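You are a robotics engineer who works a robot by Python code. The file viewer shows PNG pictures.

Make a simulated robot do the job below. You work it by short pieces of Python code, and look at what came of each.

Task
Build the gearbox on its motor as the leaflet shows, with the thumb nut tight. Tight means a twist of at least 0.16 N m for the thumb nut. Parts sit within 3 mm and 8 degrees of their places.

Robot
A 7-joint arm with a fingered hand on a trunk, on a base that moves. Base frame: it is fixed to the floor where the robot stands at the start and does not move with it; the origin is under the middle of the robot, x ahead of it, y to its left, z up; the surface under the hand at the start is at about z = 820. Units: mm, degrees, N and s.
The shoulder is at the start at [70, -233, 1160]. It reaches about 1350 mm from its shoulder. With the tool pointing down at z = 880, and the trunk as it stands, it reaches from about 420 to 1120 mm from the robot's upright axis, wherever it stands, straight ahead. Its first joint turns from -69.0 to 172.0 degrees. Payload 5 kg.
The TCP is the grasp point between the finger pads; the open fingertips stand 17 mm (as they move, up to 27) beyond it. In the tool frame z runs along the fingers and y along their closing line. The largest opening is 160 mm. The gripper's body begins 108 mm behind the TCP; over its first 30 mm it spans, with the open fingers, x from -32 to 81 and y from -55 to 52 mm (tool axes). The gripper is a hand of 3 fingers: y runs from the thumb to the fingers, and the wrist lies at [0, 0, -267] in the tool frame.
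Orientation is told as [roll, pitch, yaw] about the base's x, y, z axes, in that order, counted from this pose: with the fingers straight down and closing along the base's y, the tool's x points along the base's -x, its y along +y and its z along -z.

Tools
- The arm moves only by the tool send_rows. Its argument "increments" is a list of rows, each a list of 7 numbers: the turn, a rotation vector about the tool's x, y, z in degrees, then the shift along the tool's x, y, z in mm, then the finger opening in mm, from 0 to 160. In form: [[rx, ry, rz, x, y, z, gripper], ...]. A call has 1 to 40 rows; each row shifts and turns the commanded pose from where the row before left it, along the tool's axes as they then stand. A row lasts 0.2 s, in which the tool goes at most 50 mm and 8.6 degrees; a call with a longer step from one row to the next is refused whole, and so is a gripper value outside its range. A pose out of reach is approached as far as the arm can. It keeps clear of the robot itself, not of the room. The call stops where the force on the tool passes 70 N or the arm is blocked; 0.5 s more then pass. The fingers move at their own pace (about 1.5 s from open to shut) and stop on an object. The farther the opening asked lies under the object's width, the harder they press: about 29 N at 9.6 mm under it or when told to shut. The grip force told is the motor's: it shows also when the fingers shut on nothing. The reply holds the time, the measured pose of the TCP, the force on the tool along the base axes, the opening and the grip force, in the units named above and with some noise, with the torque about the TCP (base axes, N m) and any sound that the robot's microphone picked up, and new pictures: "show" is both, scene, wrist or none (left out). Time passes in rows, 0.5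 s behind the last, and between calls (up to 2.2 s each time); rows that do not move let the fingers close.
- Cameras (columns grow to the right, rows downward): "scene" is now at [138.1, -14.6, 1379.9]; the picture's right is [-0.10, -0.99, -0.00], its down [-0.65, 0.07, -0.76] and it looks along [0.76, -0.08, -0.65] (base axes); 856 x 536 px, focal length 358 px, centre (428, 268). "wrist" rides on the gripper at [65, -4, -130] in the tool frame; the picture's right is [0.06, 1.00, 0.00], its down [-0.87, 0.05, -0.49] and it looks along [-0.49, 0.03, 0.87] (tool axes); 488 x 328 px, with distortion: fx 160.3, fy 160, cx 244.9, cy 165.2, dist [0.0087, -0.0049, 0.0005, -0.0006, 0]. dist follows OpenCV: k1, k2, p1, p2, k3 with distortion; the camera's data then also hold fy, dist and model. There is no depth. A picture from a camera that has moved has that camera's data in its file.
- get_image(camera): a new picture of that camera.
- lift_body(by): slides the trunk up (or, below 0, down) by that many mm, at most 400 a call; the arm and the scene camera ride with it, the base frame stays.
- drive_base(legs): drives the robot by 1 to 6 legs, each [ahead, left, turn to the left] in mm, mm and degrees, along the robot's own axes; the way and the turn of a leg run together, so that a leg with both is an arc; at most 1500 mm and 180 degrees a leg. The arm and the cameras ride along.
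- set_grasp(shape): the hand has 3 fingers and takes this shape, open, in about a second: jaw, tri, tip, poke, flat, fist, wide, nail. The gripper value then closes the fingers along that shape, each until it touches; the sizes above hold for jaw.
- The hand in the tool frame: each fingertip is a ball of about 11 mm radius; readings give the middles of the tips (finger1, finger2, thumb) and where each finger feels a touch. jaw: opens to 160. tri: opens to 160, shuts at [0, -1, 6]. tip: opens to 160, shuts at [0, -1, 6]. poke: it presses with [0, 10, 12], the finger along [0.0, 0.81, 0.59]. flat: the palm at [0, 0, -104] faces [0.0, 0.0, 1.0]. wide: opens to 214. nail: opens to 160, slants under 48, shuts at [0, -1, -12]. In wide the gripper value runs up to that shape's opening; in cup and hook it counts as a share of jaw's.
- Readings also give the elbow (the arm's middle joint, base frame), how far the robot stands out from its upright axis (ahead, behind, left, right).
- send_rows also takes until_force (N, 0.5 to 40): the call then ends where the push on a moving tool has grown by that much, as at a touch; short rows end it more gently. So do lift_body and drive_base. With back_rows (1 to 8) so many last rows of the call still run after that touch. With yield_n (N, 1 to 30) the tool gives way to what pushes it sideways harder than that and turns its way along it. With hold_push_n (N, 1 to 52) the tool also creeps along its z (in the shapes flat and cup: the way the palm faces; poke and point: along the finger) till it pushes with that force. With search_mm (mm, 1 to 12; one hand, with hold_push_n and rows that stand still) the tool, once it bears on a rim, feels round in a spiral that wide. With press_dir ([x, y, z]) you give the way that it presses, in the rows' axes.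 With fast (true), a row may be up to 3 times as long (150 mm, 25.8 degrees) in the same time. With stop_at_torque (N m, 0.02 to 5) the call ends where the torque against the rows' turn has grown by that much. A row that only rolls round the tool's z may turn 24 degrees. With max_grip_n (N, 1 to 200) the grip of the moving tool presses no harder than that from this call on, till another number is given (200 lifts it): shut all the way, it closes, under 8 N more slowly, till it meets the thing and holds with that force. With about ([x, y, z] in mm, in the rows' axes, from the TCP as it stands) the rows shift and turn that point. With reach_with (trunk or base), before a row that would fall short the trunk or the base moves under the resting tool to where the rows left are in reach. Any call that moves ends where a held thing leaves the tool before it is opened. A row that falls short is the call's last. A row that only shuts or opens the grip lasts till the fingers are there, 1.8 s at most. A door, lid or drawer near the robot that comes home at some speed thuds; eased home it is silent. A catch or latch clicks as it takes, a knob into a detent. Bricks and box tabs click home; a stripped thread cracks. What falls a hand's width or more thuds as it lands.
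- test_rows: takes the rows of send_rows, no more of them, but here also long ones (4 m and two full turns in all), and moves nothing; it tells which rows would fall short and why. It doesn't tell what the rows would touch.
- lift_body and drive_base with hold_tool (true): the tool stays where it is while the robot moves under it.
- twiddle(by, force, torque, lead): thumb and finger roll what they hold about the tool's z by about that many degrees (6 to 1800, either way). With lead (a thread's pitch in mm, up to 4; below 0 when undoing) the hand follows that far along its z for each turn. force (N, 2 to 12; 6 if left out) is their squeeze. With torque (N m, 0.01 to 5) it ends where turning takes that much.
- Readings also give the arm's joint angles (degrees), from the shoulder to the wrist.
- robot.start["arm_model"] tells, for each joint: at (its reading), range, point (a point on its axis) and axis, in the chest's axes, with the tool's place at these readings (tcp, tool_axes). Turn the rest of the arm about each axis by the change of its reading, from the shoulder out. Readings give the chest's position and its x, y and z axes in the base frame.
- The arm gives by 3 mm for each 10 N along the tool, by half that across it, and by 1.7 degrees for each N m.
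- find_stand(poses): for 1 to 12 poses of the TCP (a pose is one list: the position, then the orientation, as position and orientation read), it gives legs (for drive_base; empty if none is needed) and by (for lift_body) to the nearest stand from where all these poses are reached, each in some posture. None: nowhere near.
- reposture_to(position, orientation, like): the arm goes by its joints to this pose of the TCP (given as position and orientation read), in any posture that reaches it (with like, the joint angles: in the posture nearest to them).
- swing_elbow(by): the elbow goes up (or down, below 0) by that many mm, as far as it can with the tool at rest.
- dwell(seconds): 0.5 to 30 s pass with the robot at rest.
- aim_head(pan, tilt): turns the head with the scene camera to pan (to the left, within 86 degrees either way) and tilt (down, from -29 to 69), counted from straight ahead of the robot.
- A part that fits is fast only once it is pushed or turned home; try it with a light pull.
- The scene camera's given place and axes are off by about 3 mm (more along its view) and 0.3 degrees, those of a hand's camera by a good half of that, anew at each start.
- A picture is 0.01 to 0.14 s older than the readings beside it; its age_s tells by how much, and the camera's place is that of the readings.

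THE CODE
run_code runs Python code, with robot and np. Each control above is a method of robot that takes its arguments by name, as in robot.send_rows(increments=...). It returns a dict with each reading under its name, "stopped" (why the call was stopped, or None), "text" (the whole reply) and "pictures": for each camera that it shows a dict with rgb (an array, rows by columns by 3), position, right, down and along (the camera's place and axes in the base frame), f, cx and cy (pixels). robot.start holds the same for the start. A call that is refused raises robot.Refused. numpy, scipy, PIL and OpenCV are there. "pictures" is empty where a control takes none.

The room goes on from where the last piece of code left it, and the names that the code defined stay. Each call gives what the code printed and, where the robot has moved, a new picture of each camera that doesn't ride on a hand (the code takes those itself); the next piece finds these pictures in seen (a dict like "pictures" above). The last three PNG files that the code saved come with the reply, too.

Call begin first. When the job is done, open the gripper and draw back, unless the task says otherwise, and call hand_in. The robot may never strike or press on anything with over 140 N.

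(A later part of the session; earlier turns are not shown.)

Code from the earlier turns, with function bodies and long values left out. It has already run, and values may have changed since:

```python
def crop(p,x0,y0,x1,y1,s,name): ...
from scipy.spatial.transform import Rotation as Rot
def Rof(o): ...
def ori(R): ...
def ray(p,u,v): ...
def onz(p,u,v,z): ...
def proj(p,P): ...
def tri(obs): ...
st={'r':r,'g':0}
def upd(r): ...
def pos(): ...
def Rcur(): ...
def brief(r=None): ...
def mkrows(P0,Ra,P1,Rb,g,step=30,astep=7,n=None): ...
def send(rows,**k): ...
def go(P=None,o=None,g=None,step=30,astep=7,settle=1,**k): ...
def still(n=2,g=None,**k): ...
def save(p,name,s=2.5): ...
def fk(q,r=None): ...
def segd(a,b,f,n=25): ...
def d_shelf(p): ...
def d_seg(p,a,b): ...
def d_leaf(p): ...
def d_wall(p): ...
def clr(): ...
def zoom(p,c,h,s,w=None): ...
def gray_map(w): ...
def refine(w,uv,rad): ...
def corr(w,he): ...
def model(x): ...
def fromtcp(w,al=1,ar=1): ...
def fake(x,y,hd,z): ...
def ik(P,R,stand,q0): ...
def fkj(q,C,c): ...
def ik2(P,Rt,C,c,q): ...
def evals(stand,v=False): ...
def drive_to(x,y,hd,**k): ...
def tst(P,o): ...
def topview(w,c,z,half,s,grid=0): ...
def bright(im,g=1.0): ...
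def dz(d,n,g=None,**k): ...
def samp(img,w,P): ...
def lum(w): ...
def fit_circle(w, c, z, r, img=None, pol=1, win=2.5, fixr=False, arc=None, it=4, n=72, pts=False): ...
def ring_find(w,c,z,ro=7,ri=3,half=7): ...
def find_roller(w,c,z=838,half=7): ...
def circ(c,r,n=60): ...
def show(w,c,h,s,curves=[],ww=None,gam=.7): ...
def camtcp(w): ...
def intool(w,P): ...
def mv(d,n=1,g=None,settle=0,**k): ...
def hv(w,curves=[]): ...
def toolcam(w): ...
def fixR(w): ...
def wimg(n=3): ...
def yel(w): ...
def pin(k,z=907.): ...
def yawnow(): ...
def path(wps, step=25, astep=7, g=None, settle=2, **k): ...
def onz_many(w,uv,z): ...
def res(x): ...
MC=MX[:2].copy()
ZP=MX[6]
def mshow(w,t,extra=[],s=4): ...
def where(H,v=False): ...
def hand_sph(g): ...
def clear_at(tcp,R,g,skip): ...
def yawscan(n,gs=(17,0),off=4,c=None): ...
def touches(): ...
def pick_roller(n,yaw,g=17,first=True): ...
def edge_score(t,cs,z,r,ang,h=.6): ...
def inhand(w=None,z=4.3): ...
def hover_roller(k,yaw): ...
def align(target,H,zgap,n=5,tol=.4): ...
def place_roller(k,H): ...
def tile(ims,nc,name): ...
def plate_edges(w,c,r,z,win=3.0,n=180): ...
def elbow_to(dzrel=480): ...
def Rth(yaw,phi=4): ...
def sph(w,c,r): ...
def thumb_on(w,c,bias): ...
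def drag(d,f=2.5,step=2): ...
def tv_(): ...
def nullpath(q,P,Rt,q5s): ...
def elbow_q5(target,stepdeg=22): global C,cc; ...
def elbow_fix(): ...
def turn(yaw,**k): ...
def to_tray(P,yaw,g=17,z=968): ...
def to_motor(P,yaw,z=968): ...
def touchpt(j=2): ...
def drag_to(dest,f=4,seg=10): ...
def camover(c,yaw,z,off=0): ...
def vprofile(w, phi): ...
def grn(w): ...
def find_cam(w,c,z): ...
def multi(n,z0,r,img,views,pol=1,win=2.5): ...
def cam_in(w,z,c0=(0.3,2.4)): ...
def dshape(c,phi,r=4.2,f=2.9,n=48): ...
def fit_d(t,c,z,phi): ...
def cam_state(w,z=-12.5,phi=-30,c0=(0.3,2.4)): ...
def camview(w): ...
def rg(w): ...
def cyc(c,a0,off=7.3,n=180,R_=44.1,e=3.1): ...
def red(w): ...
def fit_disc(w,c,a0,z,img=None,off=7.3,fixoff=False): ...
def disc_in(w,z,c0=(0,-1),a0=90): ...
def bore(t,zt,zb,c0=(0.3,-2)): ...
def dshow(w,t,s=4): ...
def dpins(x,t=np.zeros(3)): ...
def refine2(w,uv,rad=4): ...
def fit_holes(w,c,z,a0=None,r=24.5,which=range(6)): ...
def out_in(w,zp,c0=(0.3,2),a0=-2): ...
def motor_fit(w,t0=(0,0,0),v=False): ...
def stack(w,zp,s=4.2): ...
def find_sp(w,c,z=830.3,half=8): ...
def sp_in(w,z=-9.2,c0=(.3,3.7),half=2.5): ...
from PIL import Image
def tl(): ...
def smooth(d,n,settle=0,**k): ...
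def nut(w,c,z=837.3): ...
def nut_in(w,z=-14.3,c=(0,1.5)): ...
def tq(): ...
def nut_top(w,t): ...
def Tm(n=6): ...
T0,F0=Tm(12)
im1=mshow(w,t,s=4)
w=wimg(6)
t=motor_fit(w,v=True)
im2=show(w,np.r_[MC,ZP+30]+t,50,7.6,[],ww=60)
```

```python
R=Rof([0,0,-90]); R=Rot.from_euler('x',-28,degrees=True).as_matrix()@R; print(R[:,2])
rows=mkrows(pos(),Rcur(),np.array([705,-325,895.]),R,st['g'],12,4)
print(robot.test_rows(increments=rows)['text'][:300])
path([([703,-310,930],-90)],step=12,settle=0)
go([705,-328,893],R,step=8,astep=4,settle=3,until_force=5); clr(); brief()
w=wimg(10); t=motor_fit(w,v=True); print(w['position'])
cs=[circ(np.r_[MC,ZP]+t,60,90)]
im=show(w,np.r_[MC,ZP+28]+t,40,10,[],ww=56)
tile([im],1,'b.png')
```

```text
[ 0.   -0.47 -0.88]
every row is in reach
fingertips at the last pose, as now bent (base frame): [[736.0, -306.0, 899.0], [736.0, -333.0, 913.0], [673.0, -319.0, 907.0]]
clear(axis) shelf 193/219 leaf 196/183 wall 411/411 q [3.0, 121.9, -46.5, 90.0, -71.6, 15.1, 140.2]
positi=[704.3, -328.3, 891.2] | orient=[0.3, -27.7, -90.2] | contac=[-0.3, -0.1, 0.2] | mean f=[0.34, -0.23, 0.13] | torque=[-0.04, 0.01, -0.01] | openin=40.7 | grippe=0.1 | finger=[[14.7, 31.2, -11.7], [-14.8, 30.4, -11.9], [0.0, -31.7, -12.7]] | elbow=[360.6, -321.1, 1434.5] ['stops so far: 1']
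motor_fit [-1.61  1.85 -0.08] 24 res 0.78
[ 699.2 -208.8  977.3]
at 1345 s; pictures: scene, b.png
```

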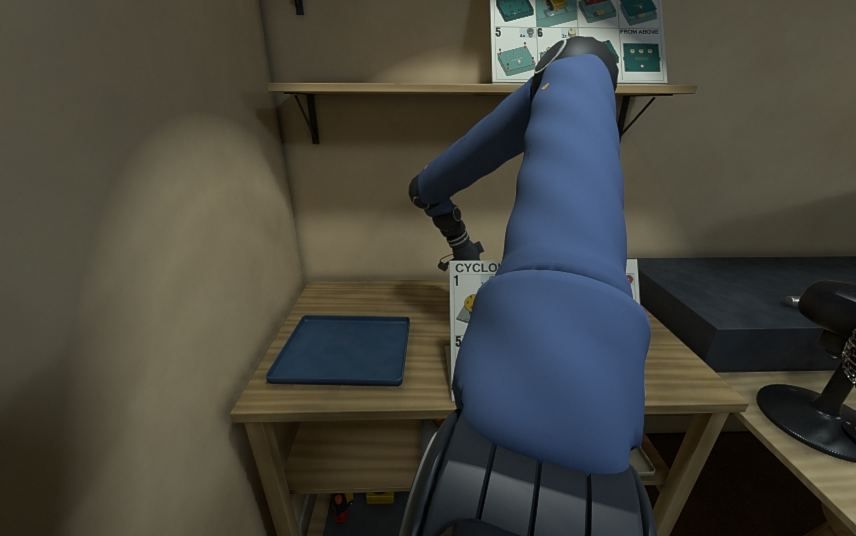

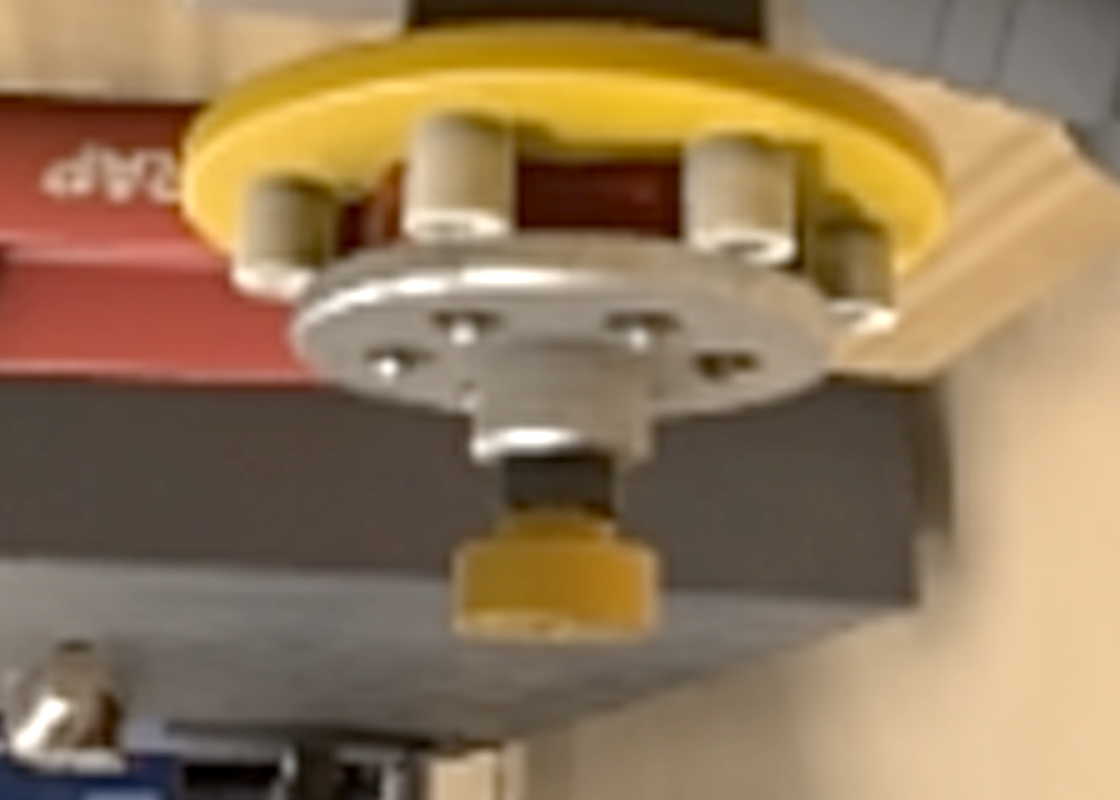

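```python
go([700,-290,935],[0,0,-90],step=12,astep=4,settle=1,until_force=6); clr()
path([([690,-230,940],-20)],step=15,settle=1); elbow_fix(); clr()
path([([660,-80,945],20),([600,10,960],40)],step=20,settle=1); elbow_fix(); clr()
upd(robot.set_grasp(shape='jaw')); st['g']=160; still(2,g=120,max_grip_n=200); brief(); clr()
s=robot.get_image(camera='scene')['pictures']['scene']
Image.fromarray(s['rgb'][240:420,430:670]).resize((1200,900),Image.LANCZOS).save('leaf.png')
Image.fromarray(robot.start['pictures']['scene']['rgb']).save('start.png')
```

```text
clear(axis) shelf 140/140 leaf 249/191 wall 516/516 q [24.6, 124.9, -57.2, 89.0, -62.6, 31.4, 134.3]
clear(axis) shelf 144/144 leaf 246/175 wall 468/468 q [22.2, 124.6, -52.0, 92.8, -62.5, 30.1, 70.4]
clear(axis) shelf 144/144 leaf 246/175 wall 468/468 q [22.2, 124.6, -52.0, 92.8, -62.5, 30.1, 70.4]
clear(axis) shelf 213/213 leaf 293/199 wall 260/260 q [3.9, 127.0, -25.2, 107.2, -59.7, 29.1, 37.2]
positi=[599.0, 7.8, 961.7] | orient=[-0.1, 0.2, 40.0] | contac=[0.0, 0.4, 0.6] | mean f=[-0.07, -0.08, 0.11] | torque=[0.02, -0.02, -0.02] | openin=120.2 | grippe=0.0 | finger=[[15.2, 70.9, 7.0], [-14.1, 70.4, 6.8], [0.3, -71.9, 4.6]] | elbow=[329.9, -305.0, 1488.3] ['stops so far: 1']
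clear(axis) shelf 213/213 leaf 293/199 wall 260/260 q [3.9, 127.0, -25.2, 107.2, -59.7, 29.1, 37.2]
at 1358 s; pictures: scene, leaf.png, start.png
```

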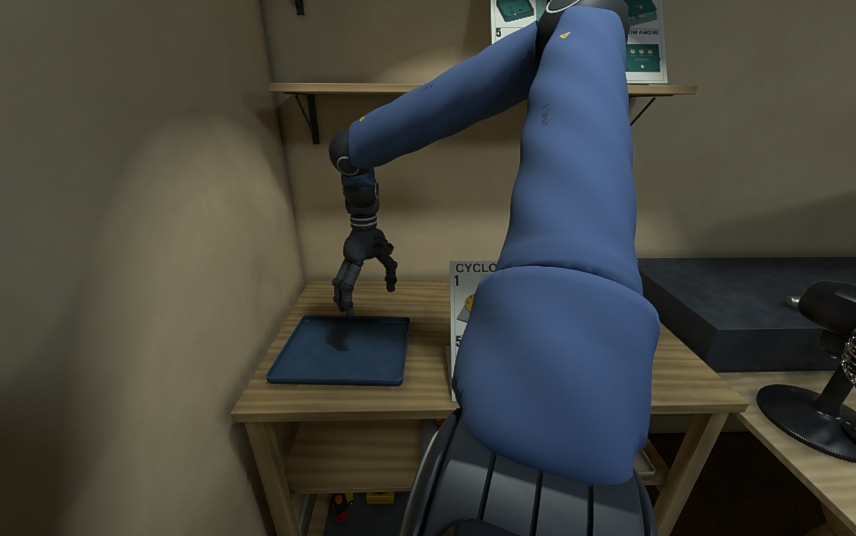

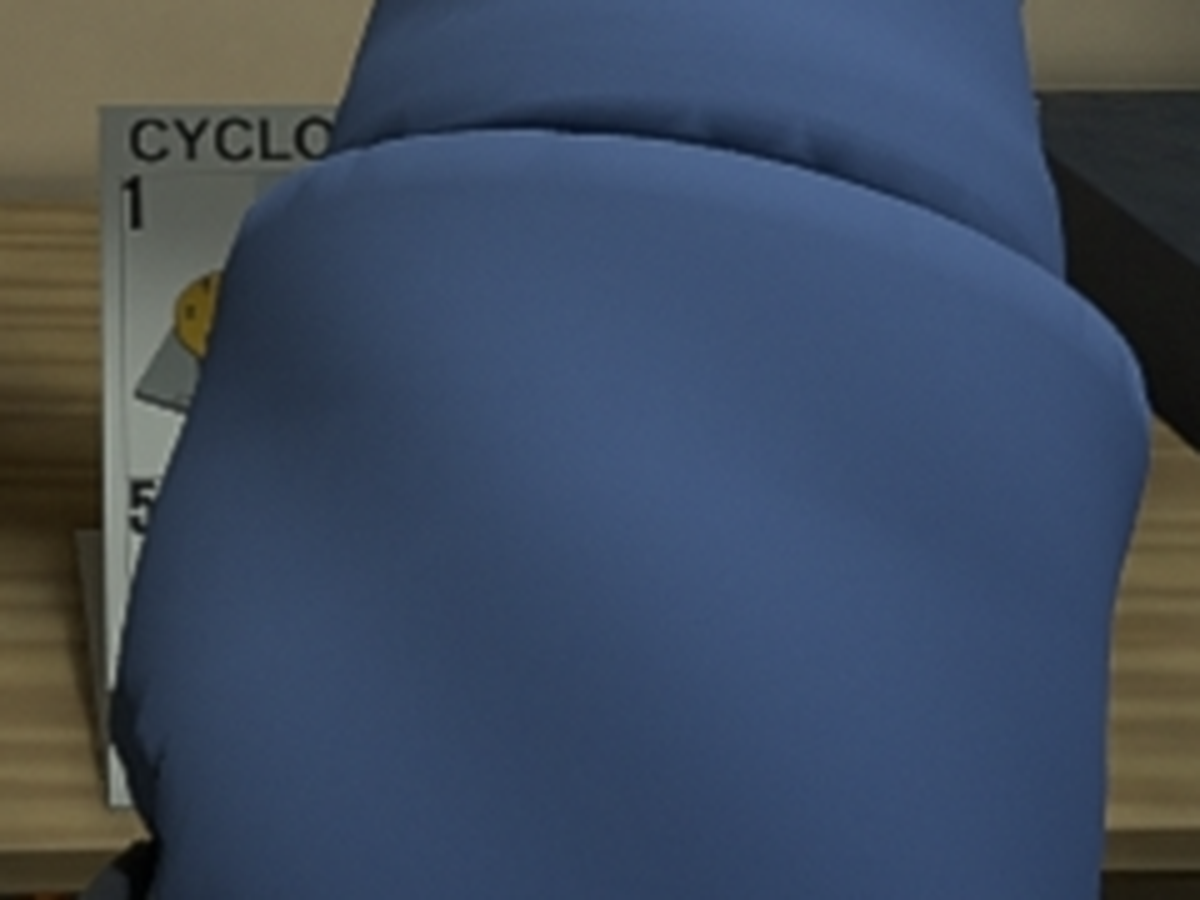

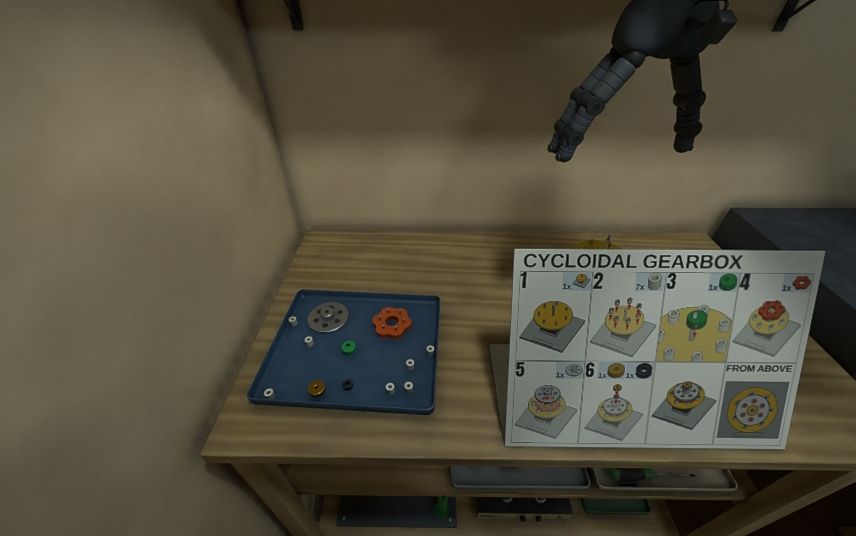

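Request:
hand_in()

```text
Handed in.
```

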